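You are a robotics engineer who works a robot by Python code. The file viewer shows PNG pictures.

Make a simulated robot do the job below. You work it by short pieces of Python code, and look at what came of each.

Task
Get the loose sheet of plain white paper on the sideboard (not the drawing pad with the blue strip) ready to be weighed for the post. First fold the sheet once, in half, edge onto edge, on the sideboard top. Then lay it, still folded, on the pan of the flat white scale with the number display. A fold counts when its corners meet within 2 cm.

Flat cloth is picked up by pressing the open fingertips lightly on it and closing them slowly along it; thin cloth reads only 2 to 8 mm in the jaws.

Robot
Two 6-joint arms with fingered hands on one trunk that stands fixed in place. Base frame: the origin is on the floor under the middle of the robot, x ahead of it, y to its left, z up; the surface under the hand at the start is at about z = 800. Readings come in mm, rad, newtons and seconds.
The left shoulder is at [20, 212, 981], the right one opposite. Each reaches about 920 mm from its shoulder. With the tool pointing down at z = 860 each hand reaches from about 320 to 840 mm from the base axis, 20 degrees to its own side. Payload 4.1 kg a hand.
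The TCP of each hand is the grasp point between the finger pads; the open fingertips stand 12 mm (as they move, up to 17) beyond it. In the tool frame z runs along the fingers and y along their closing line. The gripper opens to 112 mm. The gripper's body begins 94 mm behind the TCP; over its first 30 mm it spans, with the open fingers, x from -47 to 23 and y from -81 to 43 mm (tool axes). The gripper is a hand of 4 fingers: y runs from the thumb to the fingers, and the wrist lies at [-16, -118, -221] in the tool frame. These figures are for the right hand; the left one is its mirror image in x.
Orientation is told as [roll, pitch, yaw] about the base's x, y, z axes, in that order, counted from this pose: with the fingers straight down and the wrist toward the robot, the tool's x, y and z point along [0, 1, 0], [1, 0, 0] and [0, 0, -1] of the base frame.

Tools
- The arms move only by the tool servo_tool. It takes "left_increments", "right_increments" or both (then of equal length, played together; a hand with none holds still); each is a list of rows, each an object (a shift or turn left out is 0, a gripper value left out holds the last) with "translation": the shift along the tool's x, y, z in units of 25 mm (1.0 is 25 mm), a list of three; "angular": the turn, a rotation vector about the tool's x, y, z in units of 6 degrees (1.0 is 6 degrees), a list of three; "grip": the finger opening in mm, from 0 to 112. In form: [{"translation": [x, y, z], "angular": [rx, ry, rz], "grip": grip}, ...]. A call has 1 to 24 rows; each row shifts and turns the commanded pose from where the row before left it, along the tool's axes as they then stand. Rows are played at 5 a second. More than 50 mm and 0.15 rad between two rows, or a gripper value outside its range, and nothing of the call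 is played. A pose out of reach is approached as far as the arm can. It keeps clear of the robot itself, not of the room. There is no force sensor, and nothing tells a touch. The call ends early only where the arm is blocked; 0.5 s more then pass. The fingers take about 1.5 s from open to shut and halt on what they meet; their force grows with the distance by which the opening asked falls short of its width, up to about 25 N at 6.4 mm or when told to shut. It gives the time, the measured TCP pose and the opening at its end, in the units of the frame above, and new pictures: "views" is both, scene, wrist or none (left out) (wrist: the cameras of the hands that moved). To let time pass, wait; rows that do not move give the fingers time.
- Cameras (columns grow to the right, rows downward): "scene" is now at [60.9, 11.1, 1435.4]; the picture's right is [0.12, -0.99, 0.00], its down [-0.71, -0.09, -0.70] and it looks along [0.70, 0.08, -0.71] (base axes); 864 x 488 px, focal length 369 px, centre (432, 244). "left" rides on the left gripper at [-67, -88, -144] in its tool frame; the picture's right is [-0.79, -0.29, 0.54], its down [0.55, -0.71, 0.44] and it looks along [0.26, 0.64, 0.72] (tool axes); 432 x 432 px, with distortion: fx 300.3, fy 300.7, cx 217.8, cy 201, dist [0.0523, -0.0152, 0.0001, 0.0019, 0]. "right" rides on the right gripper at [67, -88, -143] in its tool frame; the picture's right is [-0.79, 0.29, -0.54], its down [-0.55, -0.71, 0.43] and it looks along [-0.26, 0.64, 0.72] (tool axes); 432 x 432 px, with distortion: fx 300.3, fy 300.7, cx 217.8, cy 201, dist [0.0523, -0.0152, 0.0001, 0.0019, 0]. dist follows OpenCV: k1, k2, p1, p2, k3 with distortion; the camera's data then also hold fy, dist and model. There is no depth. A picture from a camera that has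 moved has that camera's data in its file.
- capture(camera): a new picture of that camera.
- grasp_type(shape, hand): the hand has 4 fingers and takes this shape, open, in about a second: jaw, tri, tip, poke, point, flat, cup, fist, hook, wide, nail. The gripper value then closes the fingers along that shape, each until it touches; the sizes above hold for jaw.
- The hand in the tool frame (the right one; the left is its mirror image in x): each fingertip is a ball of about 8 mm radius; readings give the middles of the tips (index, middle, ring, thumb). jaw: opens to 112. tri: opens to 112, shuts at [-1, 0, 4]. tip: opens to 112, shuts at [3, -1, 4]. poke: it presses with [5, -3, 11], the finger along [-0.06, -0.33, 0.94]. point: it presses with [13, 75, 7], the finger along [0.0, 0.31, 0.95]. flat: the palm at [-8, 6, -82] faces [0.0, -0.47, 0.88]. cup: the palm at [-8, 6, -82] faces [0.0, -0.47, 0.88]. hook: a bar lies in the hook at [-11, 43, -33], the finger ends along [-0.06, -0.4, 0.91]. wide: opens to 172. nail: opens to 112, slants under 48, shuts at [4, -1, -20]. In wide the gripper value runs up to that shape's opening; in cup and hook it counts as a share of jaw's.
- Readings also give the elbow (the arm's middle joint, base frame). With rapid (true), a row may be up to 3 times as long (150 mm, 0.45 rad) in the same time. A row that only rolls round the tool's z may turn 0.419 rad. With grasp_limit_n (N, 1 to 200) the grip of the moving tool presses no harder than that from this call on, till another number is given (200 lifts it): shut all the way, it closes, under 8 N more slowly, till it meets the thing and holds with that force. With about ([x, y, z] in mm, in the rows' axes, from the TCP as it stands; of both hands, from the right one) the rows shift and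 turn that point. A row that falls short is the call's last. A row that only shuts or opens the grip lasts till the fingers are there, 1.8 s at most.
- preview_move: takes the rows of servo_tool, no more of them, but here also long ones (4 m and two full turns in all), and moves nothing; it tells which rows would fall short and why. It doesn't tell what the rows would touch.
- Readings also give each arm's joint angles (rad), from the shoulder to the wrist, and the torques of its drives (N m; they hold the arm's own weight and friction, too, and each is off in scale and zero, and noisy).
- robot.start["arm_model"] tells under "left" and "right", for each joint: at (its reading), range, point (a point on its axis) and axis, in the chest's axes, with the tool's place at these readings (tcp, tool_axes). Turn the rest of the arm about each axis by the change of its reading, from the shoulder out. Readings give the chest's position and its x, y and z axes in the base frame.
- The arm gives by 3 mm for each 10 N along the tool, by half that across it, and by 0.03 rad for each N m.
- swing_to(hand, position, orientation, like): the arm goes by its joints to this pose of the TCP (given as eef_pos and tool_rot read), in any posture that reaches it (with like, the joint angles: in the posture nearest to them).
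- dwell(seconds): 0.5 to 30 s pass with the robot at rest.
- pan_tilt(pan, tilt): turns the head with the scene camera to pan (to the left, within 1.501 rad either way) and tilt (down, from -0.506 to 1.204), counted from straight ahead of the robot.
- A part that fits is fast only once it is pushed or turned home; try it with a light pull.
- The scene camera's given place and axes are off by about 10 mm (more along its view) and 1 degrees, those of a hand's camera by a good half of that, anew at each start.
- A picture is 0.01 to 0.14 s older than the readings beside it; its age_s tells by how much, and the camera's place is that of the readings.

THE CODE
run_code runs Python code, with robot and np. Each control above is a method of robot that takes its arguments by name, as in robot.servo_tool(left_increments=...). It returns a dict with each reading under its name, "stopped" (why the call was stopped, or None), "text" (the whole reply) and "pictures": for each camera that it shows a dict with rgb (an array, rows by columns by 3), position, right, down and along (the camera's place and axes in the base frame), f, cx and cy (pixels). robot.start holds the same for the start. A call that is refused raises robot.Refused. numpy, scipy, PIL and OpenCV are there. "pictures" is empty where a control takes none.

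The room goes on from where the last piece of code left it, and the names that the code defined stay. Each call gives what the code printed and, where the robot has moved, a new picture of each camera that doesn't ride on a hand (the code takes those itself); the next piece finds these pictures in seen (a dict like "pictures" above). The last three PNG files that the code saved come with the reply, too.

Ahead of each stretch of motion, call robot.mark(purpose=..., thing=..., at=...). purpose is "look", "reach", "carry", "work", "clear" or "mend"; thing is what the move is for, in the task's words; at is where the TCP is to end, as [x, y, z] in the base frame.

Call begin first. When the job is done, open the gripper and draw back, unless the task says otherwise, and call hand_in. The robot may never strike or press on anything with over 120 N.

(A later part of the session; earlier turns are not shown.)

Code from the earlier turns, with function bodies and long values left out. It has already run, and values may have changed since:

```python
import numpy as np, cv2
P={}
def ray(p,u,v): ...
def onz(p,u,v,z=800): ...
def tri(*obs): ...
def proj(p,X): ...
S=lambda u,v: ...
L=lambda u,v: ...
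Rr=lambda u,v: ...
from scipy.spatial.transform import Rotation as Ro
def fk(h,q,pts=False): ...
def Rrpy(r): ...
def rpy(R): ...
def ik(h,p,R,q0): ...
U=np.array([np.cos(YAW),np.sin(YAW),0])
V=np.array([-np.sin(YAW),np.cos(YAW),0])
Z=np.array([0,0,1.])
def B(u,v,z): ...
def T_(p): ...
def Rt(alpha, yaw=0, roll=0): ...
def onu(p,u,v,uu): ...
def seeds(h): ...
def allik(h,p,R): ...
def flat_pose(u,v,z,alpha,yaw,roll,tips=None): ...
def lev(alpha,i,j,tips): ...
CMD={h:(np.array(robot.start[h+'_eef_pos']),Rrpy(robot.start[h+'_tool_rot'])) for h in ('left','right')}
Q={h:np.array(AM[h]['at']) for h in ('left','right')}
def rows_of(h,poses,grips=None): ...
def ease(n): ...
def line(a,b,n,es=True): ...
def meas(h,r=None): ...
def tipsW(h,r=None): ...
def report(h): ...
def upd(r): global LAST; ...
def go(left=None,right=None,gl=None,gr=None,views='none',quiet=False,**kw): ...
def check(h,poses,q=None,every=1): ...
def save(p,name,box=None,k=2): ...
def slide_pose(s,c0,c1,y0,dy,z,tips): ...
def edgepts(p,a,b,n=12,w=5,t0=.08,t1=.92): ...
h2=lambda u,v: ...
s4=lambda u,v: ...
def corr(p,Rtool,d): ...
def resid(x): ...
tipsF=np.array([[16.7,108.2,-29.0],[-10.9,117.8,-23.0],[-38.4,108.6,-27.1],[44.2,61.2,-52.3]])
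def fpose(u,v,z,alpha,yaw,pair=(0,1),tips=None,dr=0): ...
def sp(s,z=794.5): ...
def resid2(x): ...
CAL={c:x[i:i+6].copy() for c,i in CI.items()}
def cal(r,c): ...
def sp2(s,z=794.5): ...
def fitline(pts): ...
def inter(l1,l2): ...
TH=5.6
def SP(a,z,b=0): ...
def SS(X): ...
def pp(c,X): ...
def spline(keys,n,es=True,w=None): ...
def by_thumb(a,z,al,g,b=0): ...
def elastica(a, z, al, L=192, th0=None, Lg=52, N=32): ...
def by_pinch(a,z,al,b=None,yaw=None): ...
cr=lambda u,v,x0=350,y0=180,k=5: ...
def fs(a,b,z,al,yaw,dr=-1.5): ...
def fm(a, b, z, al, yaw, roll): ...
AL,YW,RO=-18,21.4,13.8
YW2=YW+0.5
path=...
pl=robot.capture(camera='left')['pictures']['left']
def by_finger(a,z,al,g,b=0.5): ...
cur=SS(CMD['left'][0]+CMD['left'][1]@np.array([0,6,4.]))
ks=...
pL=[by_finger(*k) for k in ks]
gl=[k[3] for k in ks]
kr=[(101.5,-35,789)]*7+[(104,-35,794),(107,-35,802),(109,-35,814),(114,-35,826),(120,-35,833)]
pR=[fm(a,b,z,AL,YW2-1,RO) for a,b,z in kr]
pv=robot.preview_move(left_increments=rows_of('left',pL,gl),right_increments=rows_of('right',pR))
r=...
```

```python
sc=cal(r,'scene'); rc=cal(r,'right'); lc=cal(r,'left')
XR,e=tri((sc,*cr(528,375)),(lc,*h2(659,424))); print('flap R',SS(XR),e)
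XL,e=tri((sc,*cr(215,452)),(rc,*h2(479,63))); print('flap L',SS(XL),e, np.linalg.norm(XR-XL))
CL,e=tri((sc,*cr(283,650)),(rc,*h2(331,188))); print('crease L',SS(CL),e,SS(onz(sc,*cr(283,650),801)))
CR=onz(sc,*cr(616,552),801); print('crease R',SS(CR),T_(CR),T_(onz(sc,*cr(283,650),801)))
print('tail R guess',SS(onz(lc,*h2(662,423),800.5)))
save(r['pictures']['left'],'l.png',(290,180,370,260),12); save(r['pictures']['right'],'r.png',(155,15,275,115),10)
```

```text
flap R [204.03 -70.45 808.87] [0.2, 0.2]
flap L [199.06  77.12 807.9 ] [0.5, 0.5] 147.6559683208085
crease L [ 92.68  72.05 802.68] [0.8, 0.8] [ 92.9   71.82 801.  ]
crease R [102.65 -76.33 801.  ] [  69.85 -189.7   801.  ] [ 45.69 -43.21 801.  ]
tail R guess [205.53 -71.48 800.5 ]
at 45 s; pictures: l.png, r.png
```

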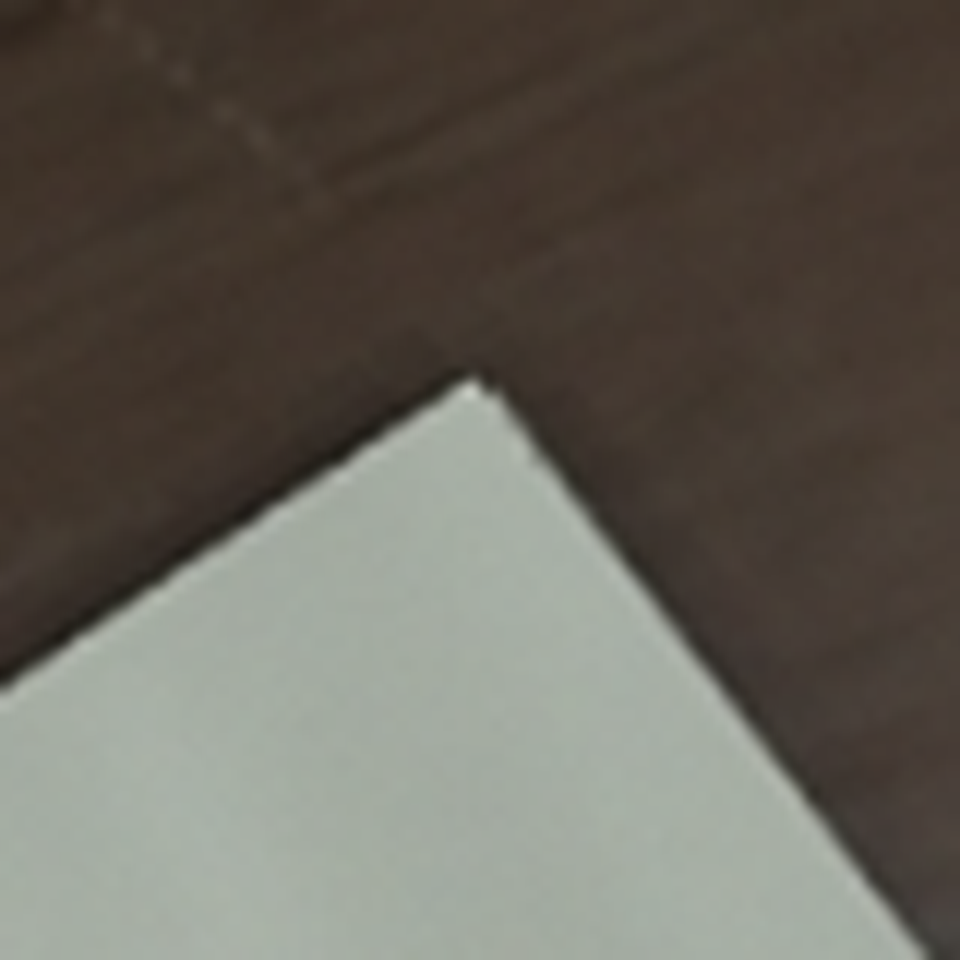

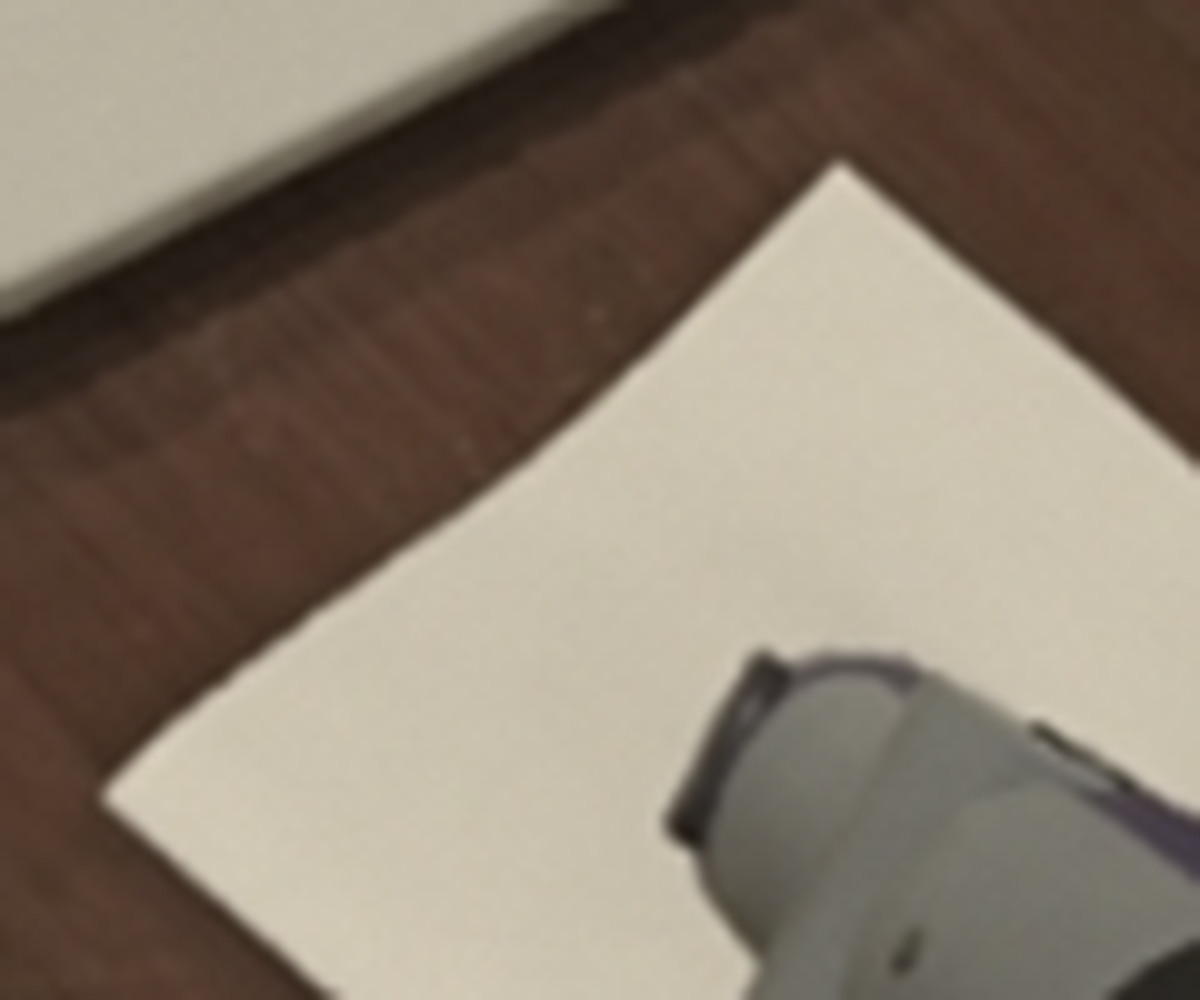

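```python
def fc(c,th,a,b,z):
    t=np.radians(th); w=np.array(c)+a*np.array([np.cos(t),np.sin(t)])+b*np.array([-np.sin(t),np.cos(t)])
    R=Rt(AL,YW-(TH+1)+th,RO); return B(w[0],w[1],z+8)-R@tipsF[1],R
C0=np.array([57.8,-116.5]); C1=np.array([-30,-116.]); T0,T1=9.4,4.4
cur=T_(CMD['right'][0]+CMD['right'][1]@tipsF[1]); print(cur)
ks=spline([(21,-36,833,6.1),(48,-19,824,8.3),(61,-11,810,9.4),(62,-10,801,9.4),(61,-10,796.5,9.4)],8,w=[0,.35,.62,.82,1])
path=[fc(C0,k[3],k[0],k[1],k[2]) for k in ks]
print(T_(path[0][0])-T_(CMD['right'][0]))
robot.mark(purpose="reach",thing="folded sheet of paper",at=path[-1][0].tolist())
r=go(right=path)
def dg(s): return fc(C0+(C1-C0)*s,T0+(T1-T0)*s,61,-10,796.5)
robot.mark(purpose="work",thing="folded sheet of paper: slide it to the front edge",at=dg(1)[0].tolist())
r=go(right=[dg(s) for s in (.04,.11,.19,.25)],views='both'); save(r['pictures']['right'],'r.png'); save(r['pictures']['scene'],'s.png',(350,180,600,360),5)
pl=robot.capture(camera='left')['pictures']['left']; save(pl,'l.png')
```

```text
[  83.09 -146.87  841.  ]
[ 7.11  1.49 -1.3 ]
right t 47.4 tcp [   9.25 -158.52  823.4 ] err [1.22 0.22 2.19] roterr [ 0.32 -0.06 -0.25] grip 0.0
  tipsT [[17.3, 107.6, -28.3], [-11.7, 120.2, -24.6], [-39.1, 108.4, -28.0], [44.2, 61.2, -52.3]]
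  tipsW [[103.3, -96.7, 821.9], [124.0, -116.3, 807.8], [126.2, -146.3, 807.8], [62.7, -96.0, 864.3]]
  q [-0.4, 0.84, 0.0, 1.593, 0.023, 0.604, -0.332] tau [-4.81, -18.82, 0.96, -3.53, -0.18, -0.4, -0.16]
right t 48.7 tcp [ -14.85 -157.86  823.8 ] err [-0.02 -0.34  2.59] roterr [ 0.62 -0.58  0.02] grip 0.0
  tipsT [[17.3, 107.6, -28.3], [-11.3, 117.4, -21.7], [-38.6, 107.6, -27.5], [44.2, 61.2, -52.3]]
  tipsW [[80.3, -97.6, 823.4], [97.2, -118.2, 807.7], [101.4, -147.5, 809.3], [39.2, -96.4, 865.4]]
  q [-0.408, 0.784, 0.0, 1.721, 0.021, 0.518, -0.309] tau [-5.07, -17.6, 1.26, -2.98, -0.33, 0.17, -0.1]
at 49 s; pictures: scene, r.png, s.png, l.png
```

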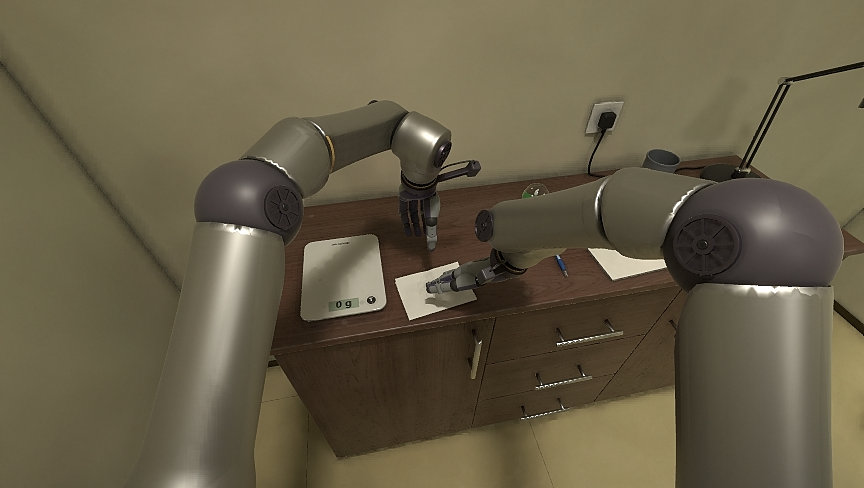

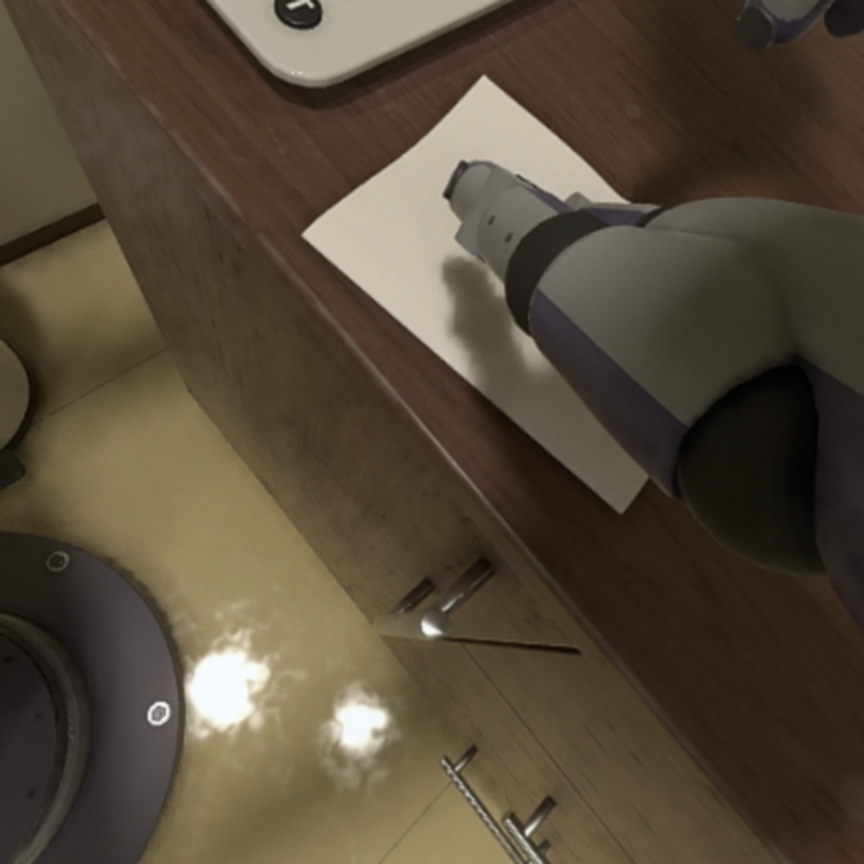

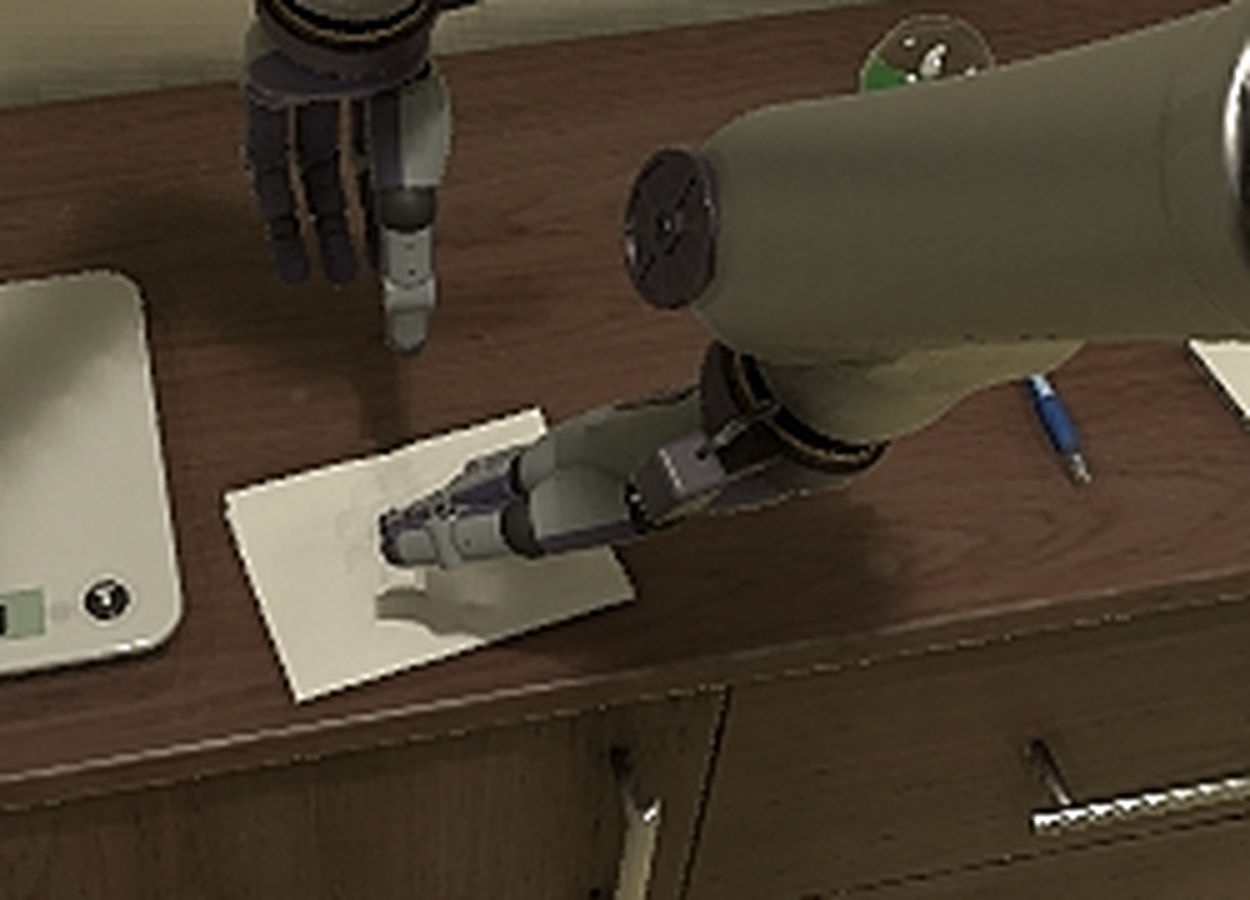

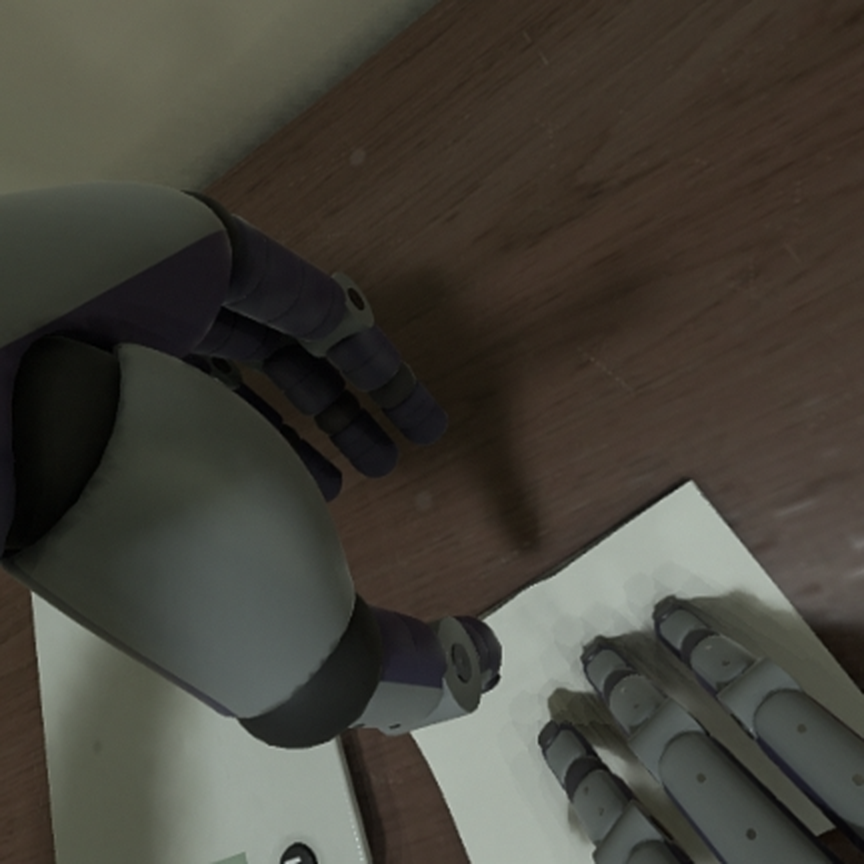

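```python
sc=cal(r,'scene'); rc=cal(r,'right')
a_=T_(onz(sc,*cr(299,703),801)); b_=T_(onz(sc,*cr(636,596),801)); print(a_,b_,(a_+b_)/2,np.degrees(np.arctan2(b_[0]-a_[0],a_[1]-b_[1])))
print(T_(onz(rc,*h2(302,235),801)),T_(onz(rc,*h2(622,514),801)), 'planned',C0+(C1-C0)*.25)
ss=.25+.75*ease(8)
path=[fc(C0+(C1-C0)*s,T0+(T1-1.5-T0)*s,61,-10,796.5) for s in ss]
check('right',path,every=4)
robot.mark(purpose="work",thing="folded sheet of paper: slide it to the front edge",at=path[-1][0].tolist())
r=go(right=path,views='both'); save(r['pictures']['right'],'r.png'); save(r['pictures']['scene'],'s.png',(350,200,600,380),5)
```

```text
[ 19.58 -46.03 801.  ] [  46.05 -191.92  801.  ] [  32.82 -118.98  801.  ] 10.281273312223316
[ 19.22 -45.99 801.  ] [  44.81 -192.47  801.  ] planned [  35.85 -116.38]
0 [ -21. -157.  821.] [-0.41  0.77  0.    1.75 -0.    0.51 -0.27] 0.0
4 [ -60. -154.  821.] [-0.43  0.69  0.    1.95 -0.04  0.38 -0.17] 0.0
7 [ -84. -152.  821.] [-0.45  0.64  0.    2.07 -0.08  0.3  -0.09] 0.0
right t 50.6 tcp [ -82.32 -153.68  824.  ] err [ 1.92 -1.34  2.79] roterr [ 0.2  -0.72  0.39] grip 0.0
  tipsT [[17.3, 107.6, -28.3], [-10.3, 117.8, -21.7], [-38.6, 107.6, -27.5], [44.2, 61.2, -52.3]]
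  tipsW [[17.6, -101.8, 823.2], [32.7, -122.8, 807.7], [34.3, -153.3, 809.4], [-23.2, -96.8, 865.2]]
  q [-0.443, 0.637, 0.0, 2.066, -0.077, 0.293, -0.103] tau [-3.82, -14.34, 0.93, -3.31, -0.28, -0.04, -0.12]
at 51 s; pictures: scene, r.png, s.png
```

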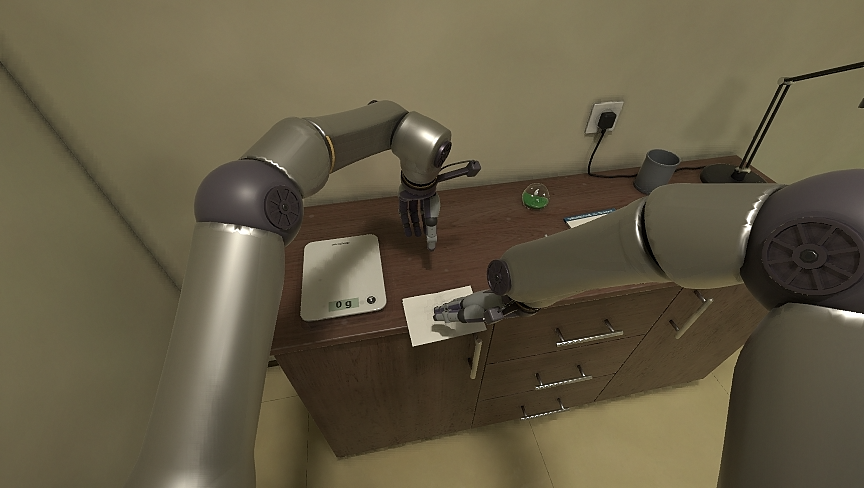

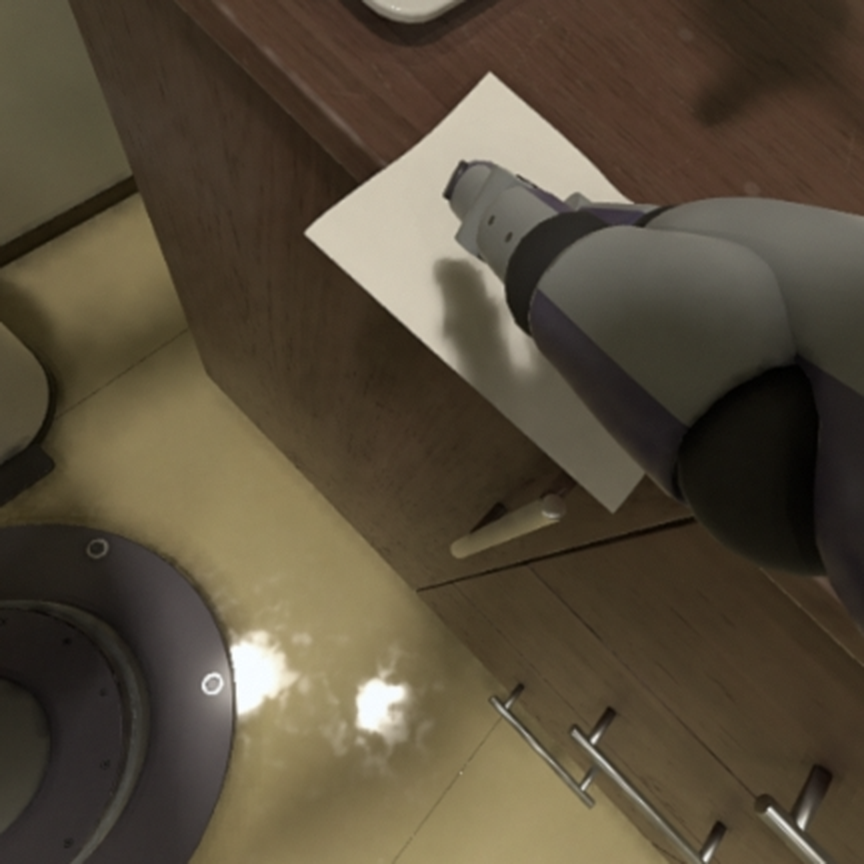

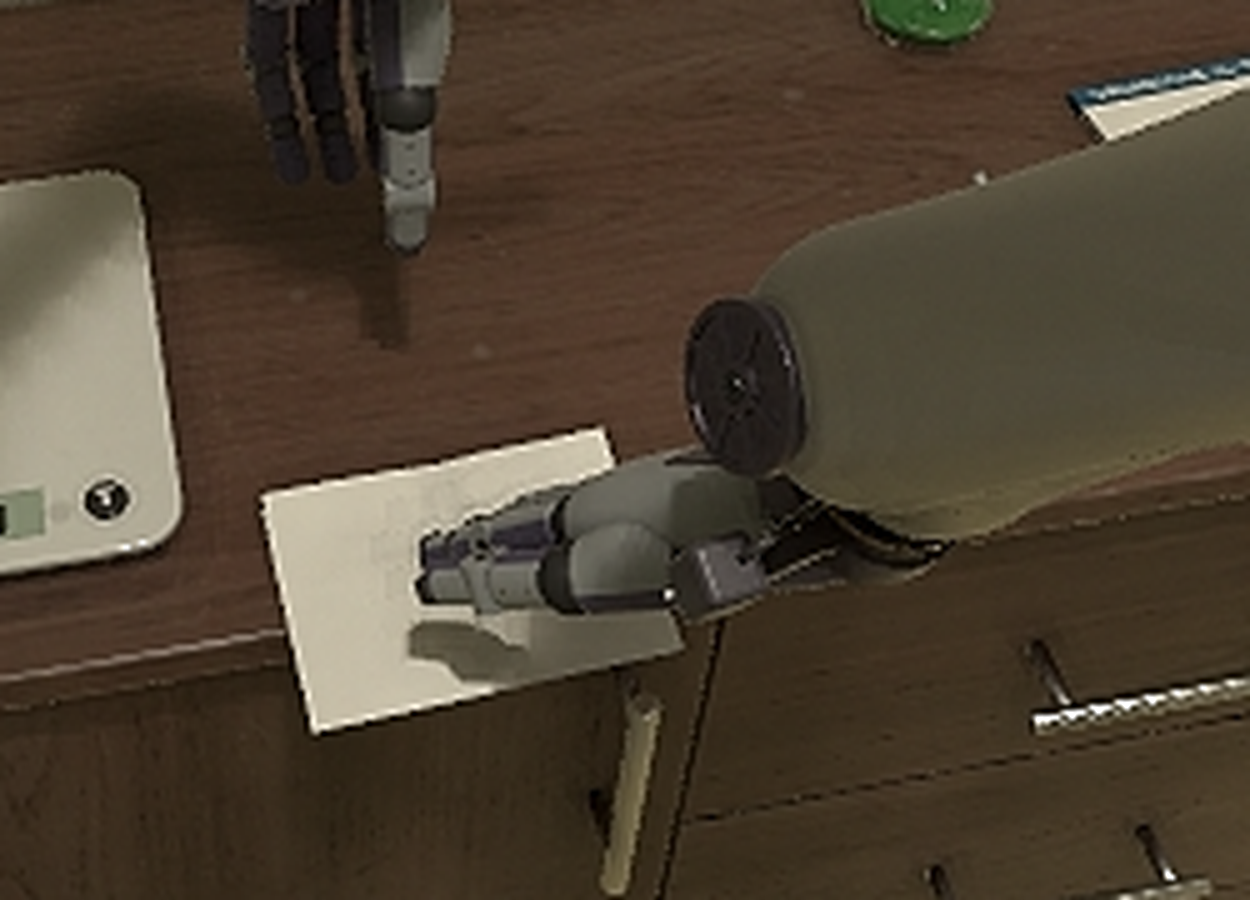

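```python
sc=cal(r,'scene'); rc=cal(r,'right'); cr=lambda u,v,x0=350,y0=200,k=5:(x0+(u+.5)/k-.5,y0+(v+.5)/k-.5)
a_,e=tri((sc,*cr(314,736)),(rc,*h2(304,234))); b_,e2=tri((sc,*cr(684,648)),(rc,*h2(614,513))); a_=T_(a_); b_=T_(b_); print(a_,e,b_,e2,(a_+b_)/2,np.degrees(np.arctan2(b_[0]-a_[0],a_[1]-b_[1])))
print(T_(onz(sc,*cr(314,736),800)),T_(onz(sc,*cr(684,648),800)),T_(onz(rc,*h2(304,234),800)),T_(onz(rc,*h2(614,513),800)))
X,e=tri((sc,*cr(260,497)),(rc,*h2(491,71))); print('flap L',T_(X),e); print('flap R',T_(onz(sc,*cr(603,427),809)))
print('table edge',[T_(onz(rc,*h2(*uv),800)) for uv in [(378,165),(335,122),(800,610),(850,655)]],T_(onz(sc,*cr(280,632),800)))
save(r['pictures']['right'],'r.png',(130,20,270,140),8)
```

```text
[-36.64 -43.73 796.02] [0.1, 0.1] [ -33.75 -189.14  810.76] [1.0, 1.0] [ -35.19 -116.43  803.39] 1.1396614502258529
[-38.72 -43.51 800.  ] [ -27.23 -191.32  800.  ] [-38.64 -45.79 800.  ] [ -28.44 -192.9   800.  ]
flap L [ 67.42 -37.49 810.7 ] [0.9, 0.9]
flap R [  77.8  -185.57  809.  ]
table edge [array([  4.79, -39.03, 800.  ]), array([  4.68, -14.62, 800.  ]), array([  -3.82, -260.87,  800.  ]), array([  -2.73, -281.97,  800.  ])] [  8.27 -37.   800.  ]
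at 51 s; pictures: r.png
```

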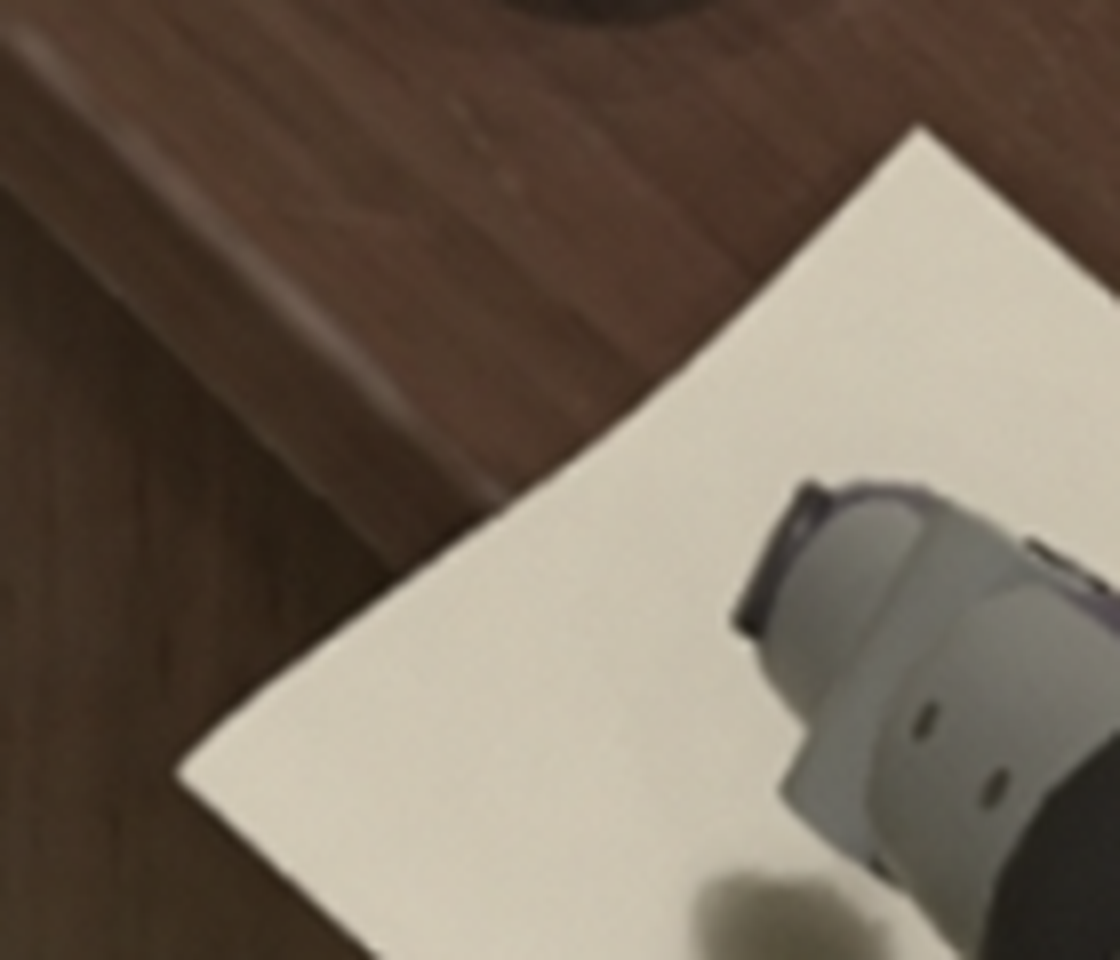

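```python
pc,Rc=CMD['right']
d=lambda du,dv,dz:(pc+du*U+dv*V+dz*Z,Rc)
first=[d(3,0,0),d(6,0,0),d(8,0,3),d(9,0,8)]
ks=spline([(9,0,8),(9,-15,32),(6,-90,62),(0,-190,75)],10,w=[0,.22,.58,1])
path=first+[d(*k) for k in ks]
check('right',path,every=4)
robot.mark(purpose="clear",thing="folded sheet of paper",at=path[-1][0].tolist())
r=go(right=path,views='both'); save(r['pictures']['right'],'r.png'); save(r['pictures']['scene'],'s.png',(350,200,600,380),5)
```

```text
0 [ -81. -152.  821.] [-0.44  0.65  0.    2.05 -0.08  0.31 -0.09] 0.0
4 [ -75. -155.  837.] [-0.45  0.63  0.    2.01 -0.07  0.37 -0.1 ] 0.0
8 [ -77. -224.  879.] [-0.33  0.52  0.    1.92 -0.01  0.57 -0.27] 0.0
12 [ -83. -326.  896.] [-0.12  0.48  0.    1.76  0.03  0.76 -0.51] 0.0
13 [ -84. -342.  896.] [-0.08  0.48  0.    1.73  0.04  0.79 -0.55] 0.0
right t 53.8 tcp [ -82.9  -343.71  898.1 ] err [ 1.34 -1.37  1.89] roterr [ 0.11 -0.27  0.26] grip 0.0
  tipsT [[17.3, 107.6, -28.3], [-11.2, 118.5, -24.8], [-38.6, 107.6, -27.5], [44.2, 61.2, -52.3]]
  tipsW [[17.1, -292.0, 896.6], [34.1, -314.0, 883.4], [33.6, -343.6, 882.6], [-23.3, -286.9, 938.9]]
  q [-0.082, 0.483, 0.0, 1.724, 0.038, 0.798, -0.56] tau [-5.17, -15.85, 1.37, -4.67, -0.17, -0.32, -0.07]
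at 54 s; pictures: scene, r.png, s.png
```

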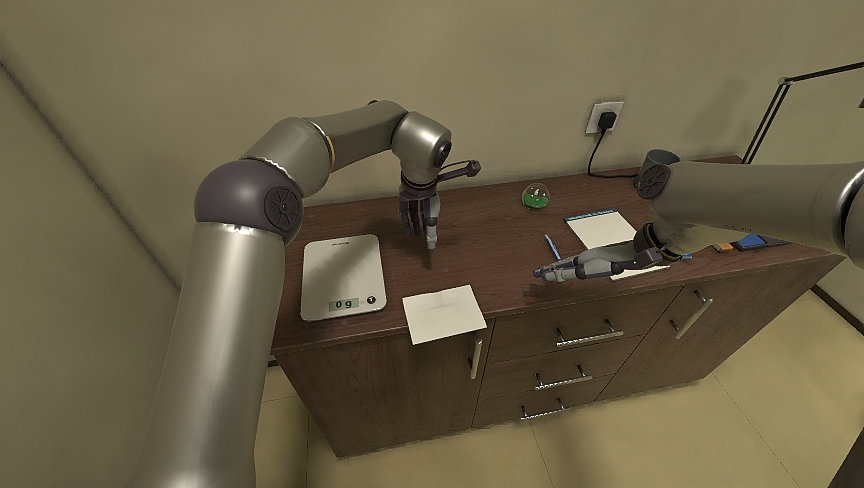

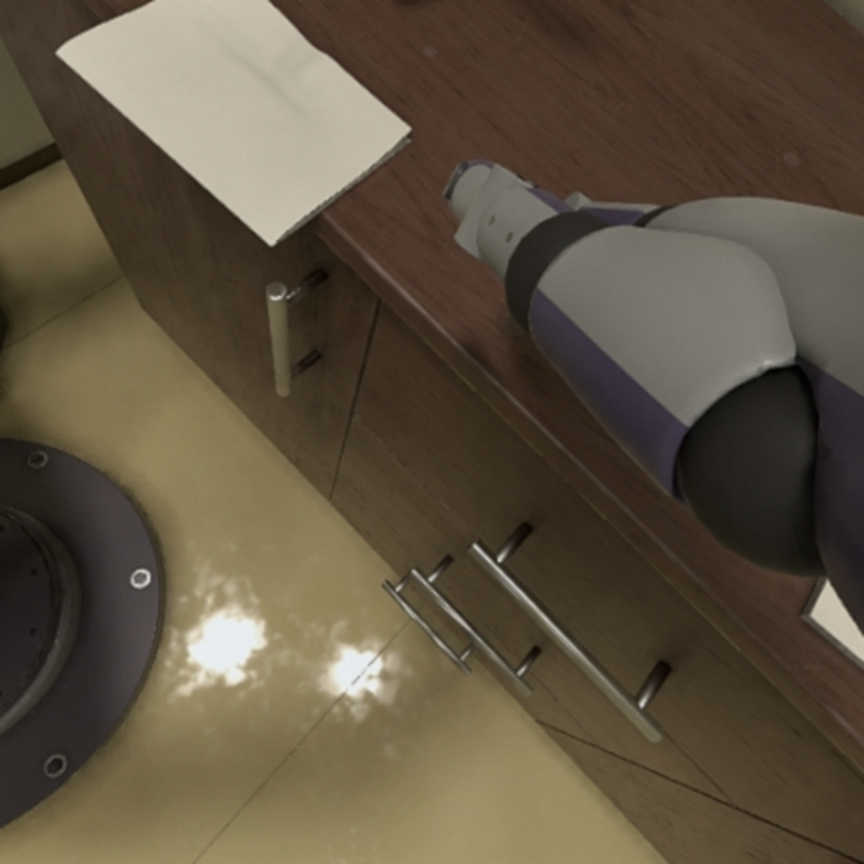

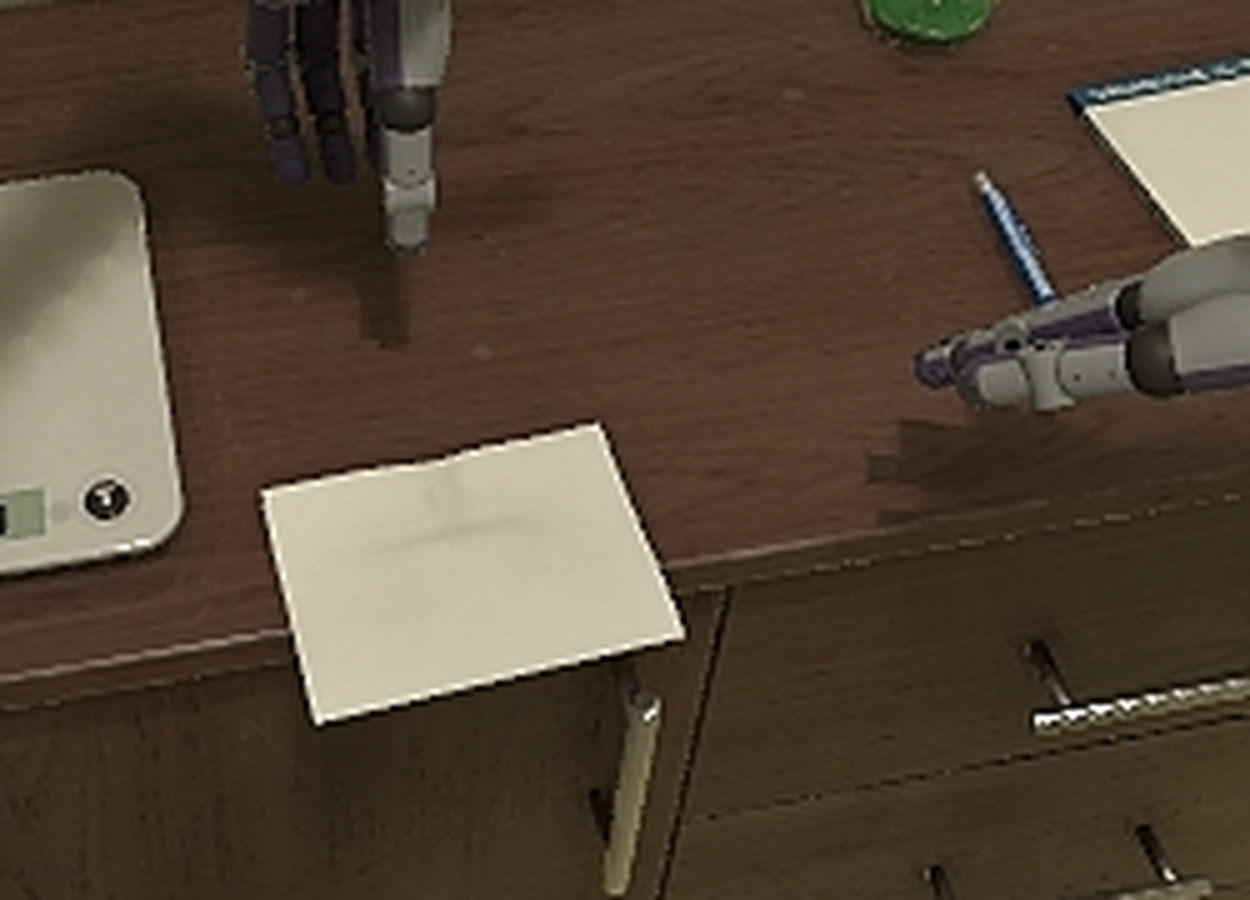

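```python
sc=cal(r,'scene'); rc=cal(r,'right')
a_,e=tri((sc,*cr(318,727)),(rc,*h2(56,52))); b_,e2=tri((sc,*cr(686,637)),(rc,*h2(272,246))); a_=T_(a_); b_=T_(b_); th=np.degrees(np.arctan2(b_[0]-a_[0],a_[1]-b_[1])); print(a_,e,b_,e2,(a_+b_)/2,th)
X,e=tri((sc,*cr(598,422)),(rc,*h2(412,130))); print('flap R',T_(X),e,'tail R',T_(onz(rc,*h2(411,140),800.5)))
cur=T_(CMD['left'][0]+CMD['left'][1]@np.array([0,-35,5.]))
TH=float(th); A2=np.array([np.cos(np.radians(TH)),np.sin(np.radians(TH))]); B2=np.array([-A2[1],A2[0]]); NEARC=(a_+b_)[:2]/2
def by_thumb(a,z,al,g,b=0,yaw=None):
    R=Rt(al,TH if yaw is None else yaw); return SP(a,z,b)-R@np.array([0,-(g/2+9),3.]),R
th0=SS(CMD['left'][0]+CMD['left'][1]@np.array([0,-36,3.])); print(th0)
keys=[[th0[0],th0[2],-18,54,th0[1],6.3],[70,890,2,54,4,TH+1],[-5,862,24,54,0,TH],[-34,815,41,54,-1,TH],[-28,780,49,54,-1,TH],[-8,772,50,54,-1,TH],[11,772,50,54,-1,TH]]
ks=spline(keys,24,w=[0,.23,.49,.69,.82,.91,1])
path=[by_thumb(*k) for k in ks]
check('left',path,every=4)
print(max(np.degrees(Ro.from_matrix(path[i][1]@path[i+1][1].T).magnitude()) for i in range(23)))
for p_,R_ in path[10::2]: print(SS(p_+R_@np.array([0,-36,3.])).round(),SS(p_+R_@np.array([0,35,4.])).round())
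pv=robot.preview_move(left_increments=rows_of('left',path)); print(pv['text'])
if 'every row' in pv['text'] and abs(TH)<12 and 790<(a_[2]+b_[2])/2<806:
    robot.mark(purpose="reach",thing="folded sheet of paper: its creased edge",at=path[-1][0].tolist())
    r=go(left=path,views='both'); save(r['pictures']['left'],'l.png'); print([SS(B(*t)) for t in tipsW('left')])
    pr=robot.capture(camera='right')['pictures']['right']; save(pr,'r.png')
```

```text
[-33.31 -45.64 796.68] [0.1, 0.1] [ -22.57 -193.67  799.22] [0.5, 0.5] [ -27.94 -119.66  797.95] 4.151536911745014
flap R [  83.14 -185.09  804.39] [1.1, 1.1] tail R [  79.64 -187.79  800.5 ]
[149.57   0.57 899.27]
0 [ 148. -104.  892.] [-0.23  0.85  0.    1.12  2.48 -1.02 -2.24] 0.0
4 [ 100. -106.  894.] [-0.36  0.71  0.    1.48  2.14 -0.85 -1.81] 0.0
8 [  39. -112.  891.] [-0.59  0.68  0.    1.83  1.66 -0.93 -1.14] 0.0
12 [ -15. -119.  870.] [-0.83  0.85  0.    2.07  1.39 -1.27 -0.56] 0.0
16 [ -37. -121.  824.] [-0.92  1.2   0.    2.09  1.33 -1.61 -0.18] 0.0
20 [ -14. -120.  802.] [-0.84  1.31  0.    2.03  1.25 -1.72 -0.14] 0.0
23 [   4. -118.  802.] [-0.8   1.3   0.    2.01  1.2  -1.71 -0.17] 0.0
4.601441514820531
[  4.   0. 868.] [ 71.   1. 892.]
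[-17.  -0. 850.] [ 45.  -0. 884.]
[-33.  -1. 824.] [ 24.  -1. 867.]
[-32.  -1. 797.] [ 18.  -1. 847.]
[-25.  -1. 777.] [ 22.  -1. 831.]
[ -7.  -1. 772.] [ 40.  -1. 826.]
[  6.  -1. 772.] [ 53.  -1. 826.]
every row is in reach
left fingertips at the last pose, as now bent (base frame): [[506.0, 35.0, 825.0], [499.0, 53.0, 825.0], [489.0, 72.0, 827.0], [460.0, 26.0, 772.0]]
left t 58.9 tcp [   3.68 -118.8   800.6 ] err [-0.21 -0.45 -0.91] roterr [-0.13 -0.07 -0.01] grip 53.2
  tipsT [[-8.9, 35.3, 4.0], [11.0, 34.7, 3.7], [31.3, 35.2, 1.2], [1.0, -35.7, 2.4]]
  tipsW [[30.0, -125.8, 825.1], [27.9, -105.9, 824.8], [24.9, -85.8, 826.7], [-17.4, -119.4, 771.7]]
  q [-0.796, 1.3, 0.0, 2.012, 1.199, -1.716, -0.161] tau [-4.94, -16.76, -0.08, -1.05, -0.13, -1.59, 0.14]
[array([ 57.34, -10.27, 825.1 ]), array([ 56.73,   9.63, 824.78]), array([ 55.14,  29.93, 826.72]), array([ 10.5,  -0.5, 771.7])]
at 59 s; pictures: scene, l.png, r.png
```

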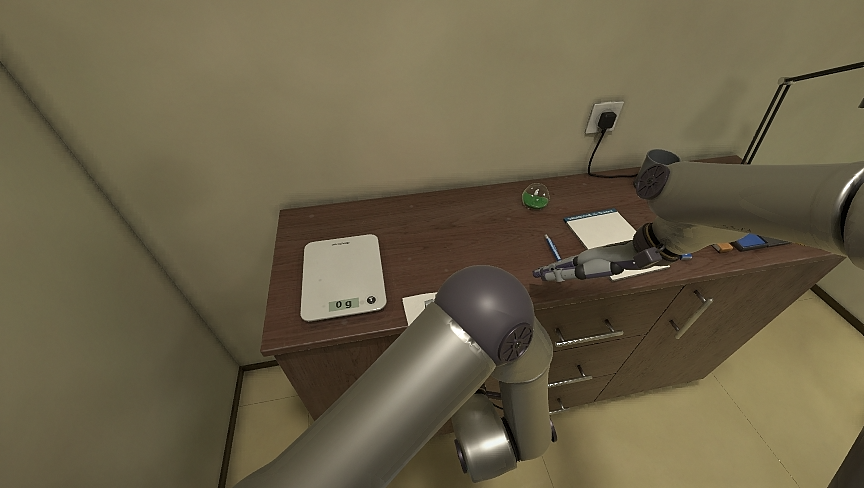

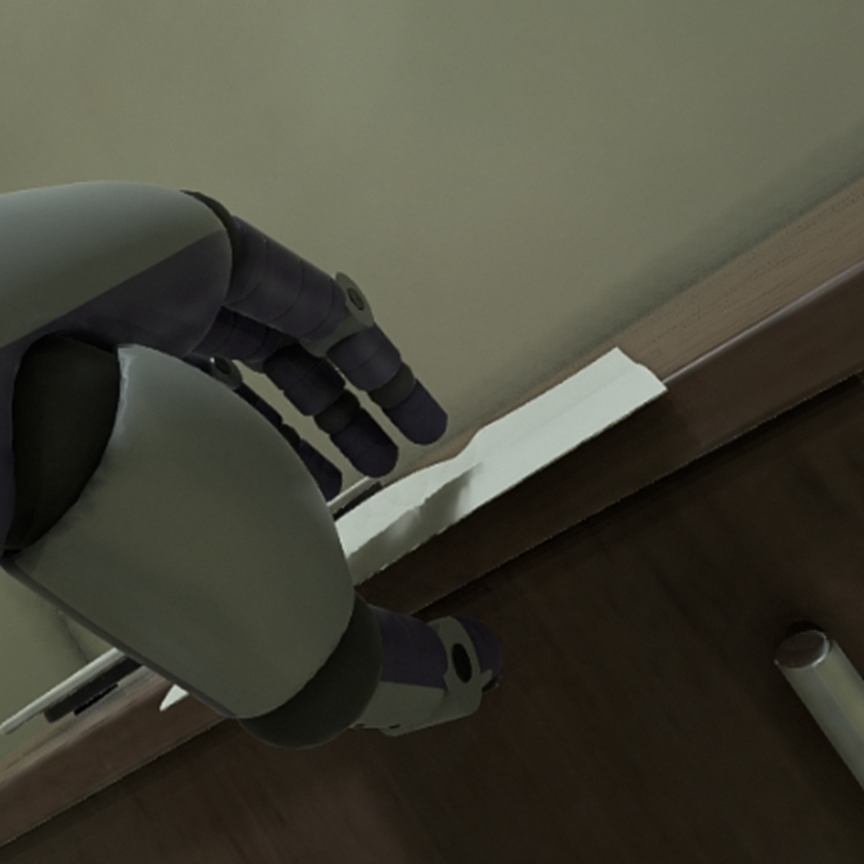

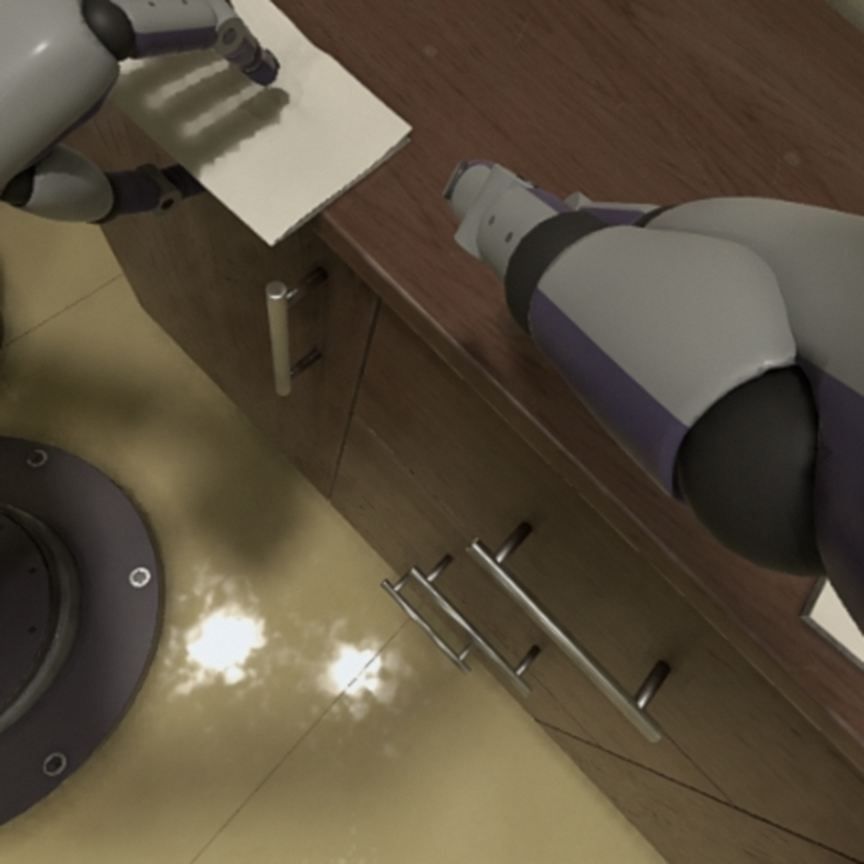

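```python
def at_pinch(u,v,z,al,yaw):
    R=Rt(al,yaw); return B(u,v,z)-R@np.array([0,-1,4.]),R
for yaw,u,v in ((1,126,80),(-10,126,86),(-89,165,119)):
    q=Q['left'].copy()
    for al in (25,30,35,40,45,50):
        out=[]
        for du,z in ((25,925),(0,842),(-35,850)):
            t=np.radians(yaw); p_,R_=at_pinch(u+du*np.cos(t),v+du*np.sin(t),z,al,yaw); q,e=ik('left',p_,R_,q); out.append((q.round(2).tolist(),round(float(e),1)))
        print(yaw,al,out)
print('wall/floor',T_(onz(P['scene'],240,368,0)),T_(onz(P['scene'],222,487,0)))
```

```text
1 25 [([-0.19, 0.41, 0.0, 2.07, 1.0, -0.76, -0.93], 0.0), ([-0.17, 0.6, 0.0, 2.25, 0.74, -1.0, -0.56], 0.0), ([-0.23, 0.57, 0.0, 2.36, 0.78, -1.07, -0.51], 0.0)]
1 30 [([-0.21, 0.44, 0.0, 2.16, 0.85, -0.9, -0.76], 0.0), ([-0.18, 0.65, 0.0, 2.31, 0.67, -1.17, -0.45], 0.0), ([-0.25, 0.63, 0.0, 2.42, 0.71, -1.23, -0.4], 0.0)]
1 35 [([-0.22, 0.47, 0.0, 2.23, 0.74, -1.05, -0.63], 0.0), ([-0.19, 0.72, 0.0, 2.36, 0.61, -1.33, -0.37], 0.0), ([-0.25, 0.7, 0.0, 2.47, 0.67, -1.41, -0.32], 0.0)]
1 40 [([-0.22, 0.52, 0.0, 2.29, 0.66, -1.2, -0.53], 0.0), ([-0.18, 0.78, 0.0, 2.39, 0.57, -1.5, -0.31], 0.0), ([-0.25, 0.78, 0.0, 2.5, 0.64, -1.58, -0.25], 0.0)]
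1 45 [([-0.22, 0.58, 0.0, 2.34, 0.6, -1.37, -0.46], 0.0), ([-0.17, 0.86, 0.0, 2.41, 0.54, -1.66, -0.26], 0.0), ([-0.24, 0.87, 0.0, 2.51, 0.61, -1.75, -0.19], 0.0)]
1 50 [([-0.21, 0.65, 0.0, 2.37, 0.55, -1.53, -0.4], 0.0), ([-0.16, 0.94, 0.0, 2.42, 0.51, -1.82, -0.23], 0.0), ([-0.23, 0.95, 0.0, 2.52, 0.6, -1.91, -0.15], 0.0)]
-10 25 [([-0.12, 0.36, 0.0, 2.13, 0.73, -0.6, -0.84], 0.0), ([-0.08, 0.55, 0.0, 2.33, 0.45, -0.92, -0.5], 0.0), ([-0.11, 0.5, 0.0, 2.46, 0.47, -0.99, -0.47], 0.0)]
-10 30 [([-0.13, 0.38, 0.0, 2.23, 0.56, -0.77, -0.66], 0.0), ([-0.07, 0.6, 0.0, 2.4, 0.37, -1.1, -0.42], 0.0), ([-0.11, 0.55, 0.0, 2.52, 0.39, -1.18, -0.39], 0.0)]
-10 35 [([-0.13, 0.42, 0.0, 2.31, 0.45, -0.94, -0.54], 0.0), ([-0.06, 0.65, 0.0, 2.45, 0.31, -1.29, -0.37], 0.0), ([-0.1, 0.62, 0.0, 2.57, 0.34, -1.36, -0.34], 1.7)]
-10 40 [([-0.12, 0.46, 0.0, 2.37, 0.36, -1.12, -0.46], 0.0), ([-0.05, 0.72, 0.0, 2.49, 0.26, -1.47, -0.33], 0.0), ([-0.1, 0.69, 0.0, 2.57, 0.34, -1.5, -0.32], 10.5)]
-10 45 [([-0.11, 0.52, 0.0, 2.42, 0.3, -1.3, -0.41], 0.0), ([-0.03, 0.79, 0.0, 2.51, 0.21, -1.65, -0.31], 0.0), ([-0.1, 0.79, 0.0, 2.57, 0.33, -1.68, -0.29], 16.7)]
-10 50 [([-0.09, 0.58, 0.0, 2.46, 0.24, -1.48, -0.37], 0.0), ([-0.0, 0.87, 0.0, 2.52, 0.16, -1.82, -0.31], 0.0), ([-0.09, 0.9, 0.0, 2.57, 0.31, -1.9, -0.25], 19.2)]
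-89 25 [([0.49, 0.67, 0.0, 1.47, -2.32, -1.2, 0.95], 0.0), ([0.58, 0.79, 0.0, 1.5, -2.31, -1.16, 0.79], 0.0), ([0.64, 0.78, 0.0, 1.44, -2.35, -1.23, 0.81], 0.0)]
-89 30 [([0.52, 0.69, 0.0, 1.49, -2.24, -1.25, 0.88], 0.0), ([0.6, 0.81, 0.0, 1.5, -2.24, -1.22, 0.73], 0.0), ([0.66, 0.81, 0.0, 1.43, -2.29, -1.3, 0.76], 0.0)]
-89 35 [([0.54, 0.71, 0.0, 1.5, -2.17, -1.3, 0.82], 0.0), ([0.63, 0.85, 0.0, 1.49, -2.19, -1.28, 0.68], 0.0), ([0.68, 0.84, 0.0, 1.42, -2.24, -1.36, 0.72], 0.0)]
-89 40 [([0.56, 0.74, 0.0, 1.51, -2.11, -1.35, 0.77], 0.0), ([0.65, 0.88, 0.0, 1.47, -2.14, -1.35, 0.64], 0.0), ([0.7, 0.88, 0.0, 1.41, -2.19, -1.42, 0.68], 0.0)]
-89 45 [([0.58, 0.77, 0.0, 1.52, -2.06, -1.41, 0.72], 0.0), ([0.67, 0.92, 0.0, 1.46, -2.1, -1.42, 0.61], 0.0), ([0.72, 0.92, 0.0, 1.39, -2.14, -1.49, 0.65], 0.0)]
-89 50 [([0.6, 0.81, 0.0, 1.52, -2.01, -1.47, 0.67], 0.0), ([0.68, 0.96, 0.0, 1.44, -2.06, -1.49, 0.58], 0.0), ([0.73, 0.96, 0.0, 1.37, -2.1, -1.56, 0.62], 0.0)]
wall/floor [442.04 627.05   0.  ] [ 16.1  617.74   0.  ]
at 59 s; pictures: none, as the robot has not moved
```

```python
ks=[(12,781,50,50),(12.5,792,50,42),(13,802,50,32),(13.5,809,50,21),(14,813,50,11),(14,815,50,4),(14,815,50,0),(14,815,50,0),(14,815,50,0)]
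path=[by_thumb(*k,b=-1) for k in ks]; gl=[k[3] for k in ks]
robot.mark(purpose="reach",thing="folded sheet of paper: its creased edge",at=path[-1][0].tolist())
r=go(left=path,gl=gl,views='both',grasp_limit_n=3); save(r['pictures']['left'],'l.png'); print([SS(B(*t)) for t in tipsW('left')])
pr=robot.capture(camera='right')['pictures']['right']; save(pr,'r.png',(0,0,240,160),5)
```

```text
left t 61.2 tcp [ -10.39 -119.65  823.8 ] err [ 0.04 -0.26 -0.02] roterr [-0.22 -0.05  0.02] grip 0.0
  tipsT [[-6.9, 7.4, 4.7], [11.1, 2.6, 5.1], [27.9, 1.9, 0.2], [0.3, -10.4, 3.6]]
  tipsW [[-1.6, -125.9, 826.5], [-5.6, -108.2, 822.5], [-11.0, -91.7, 825.0], [-14.3, -119.7, 813.5]]
  q [-0.846, 1.243, 0.0, 2.049, 1.248, -1.702, -0.176] tau [-4.37, -16.34, 0.01, -1.45, -0.12, -1.46, 0.07]
[array([ 25.87,  -8.14, 826.47]), array([ 23.08,   9.84, 822.47]), array([ 18.87,  26.65, 825.02]), array([ 13.57,  -1.  , 813.52])]
at 62 s; pictures: scene, l.png, r.png
```

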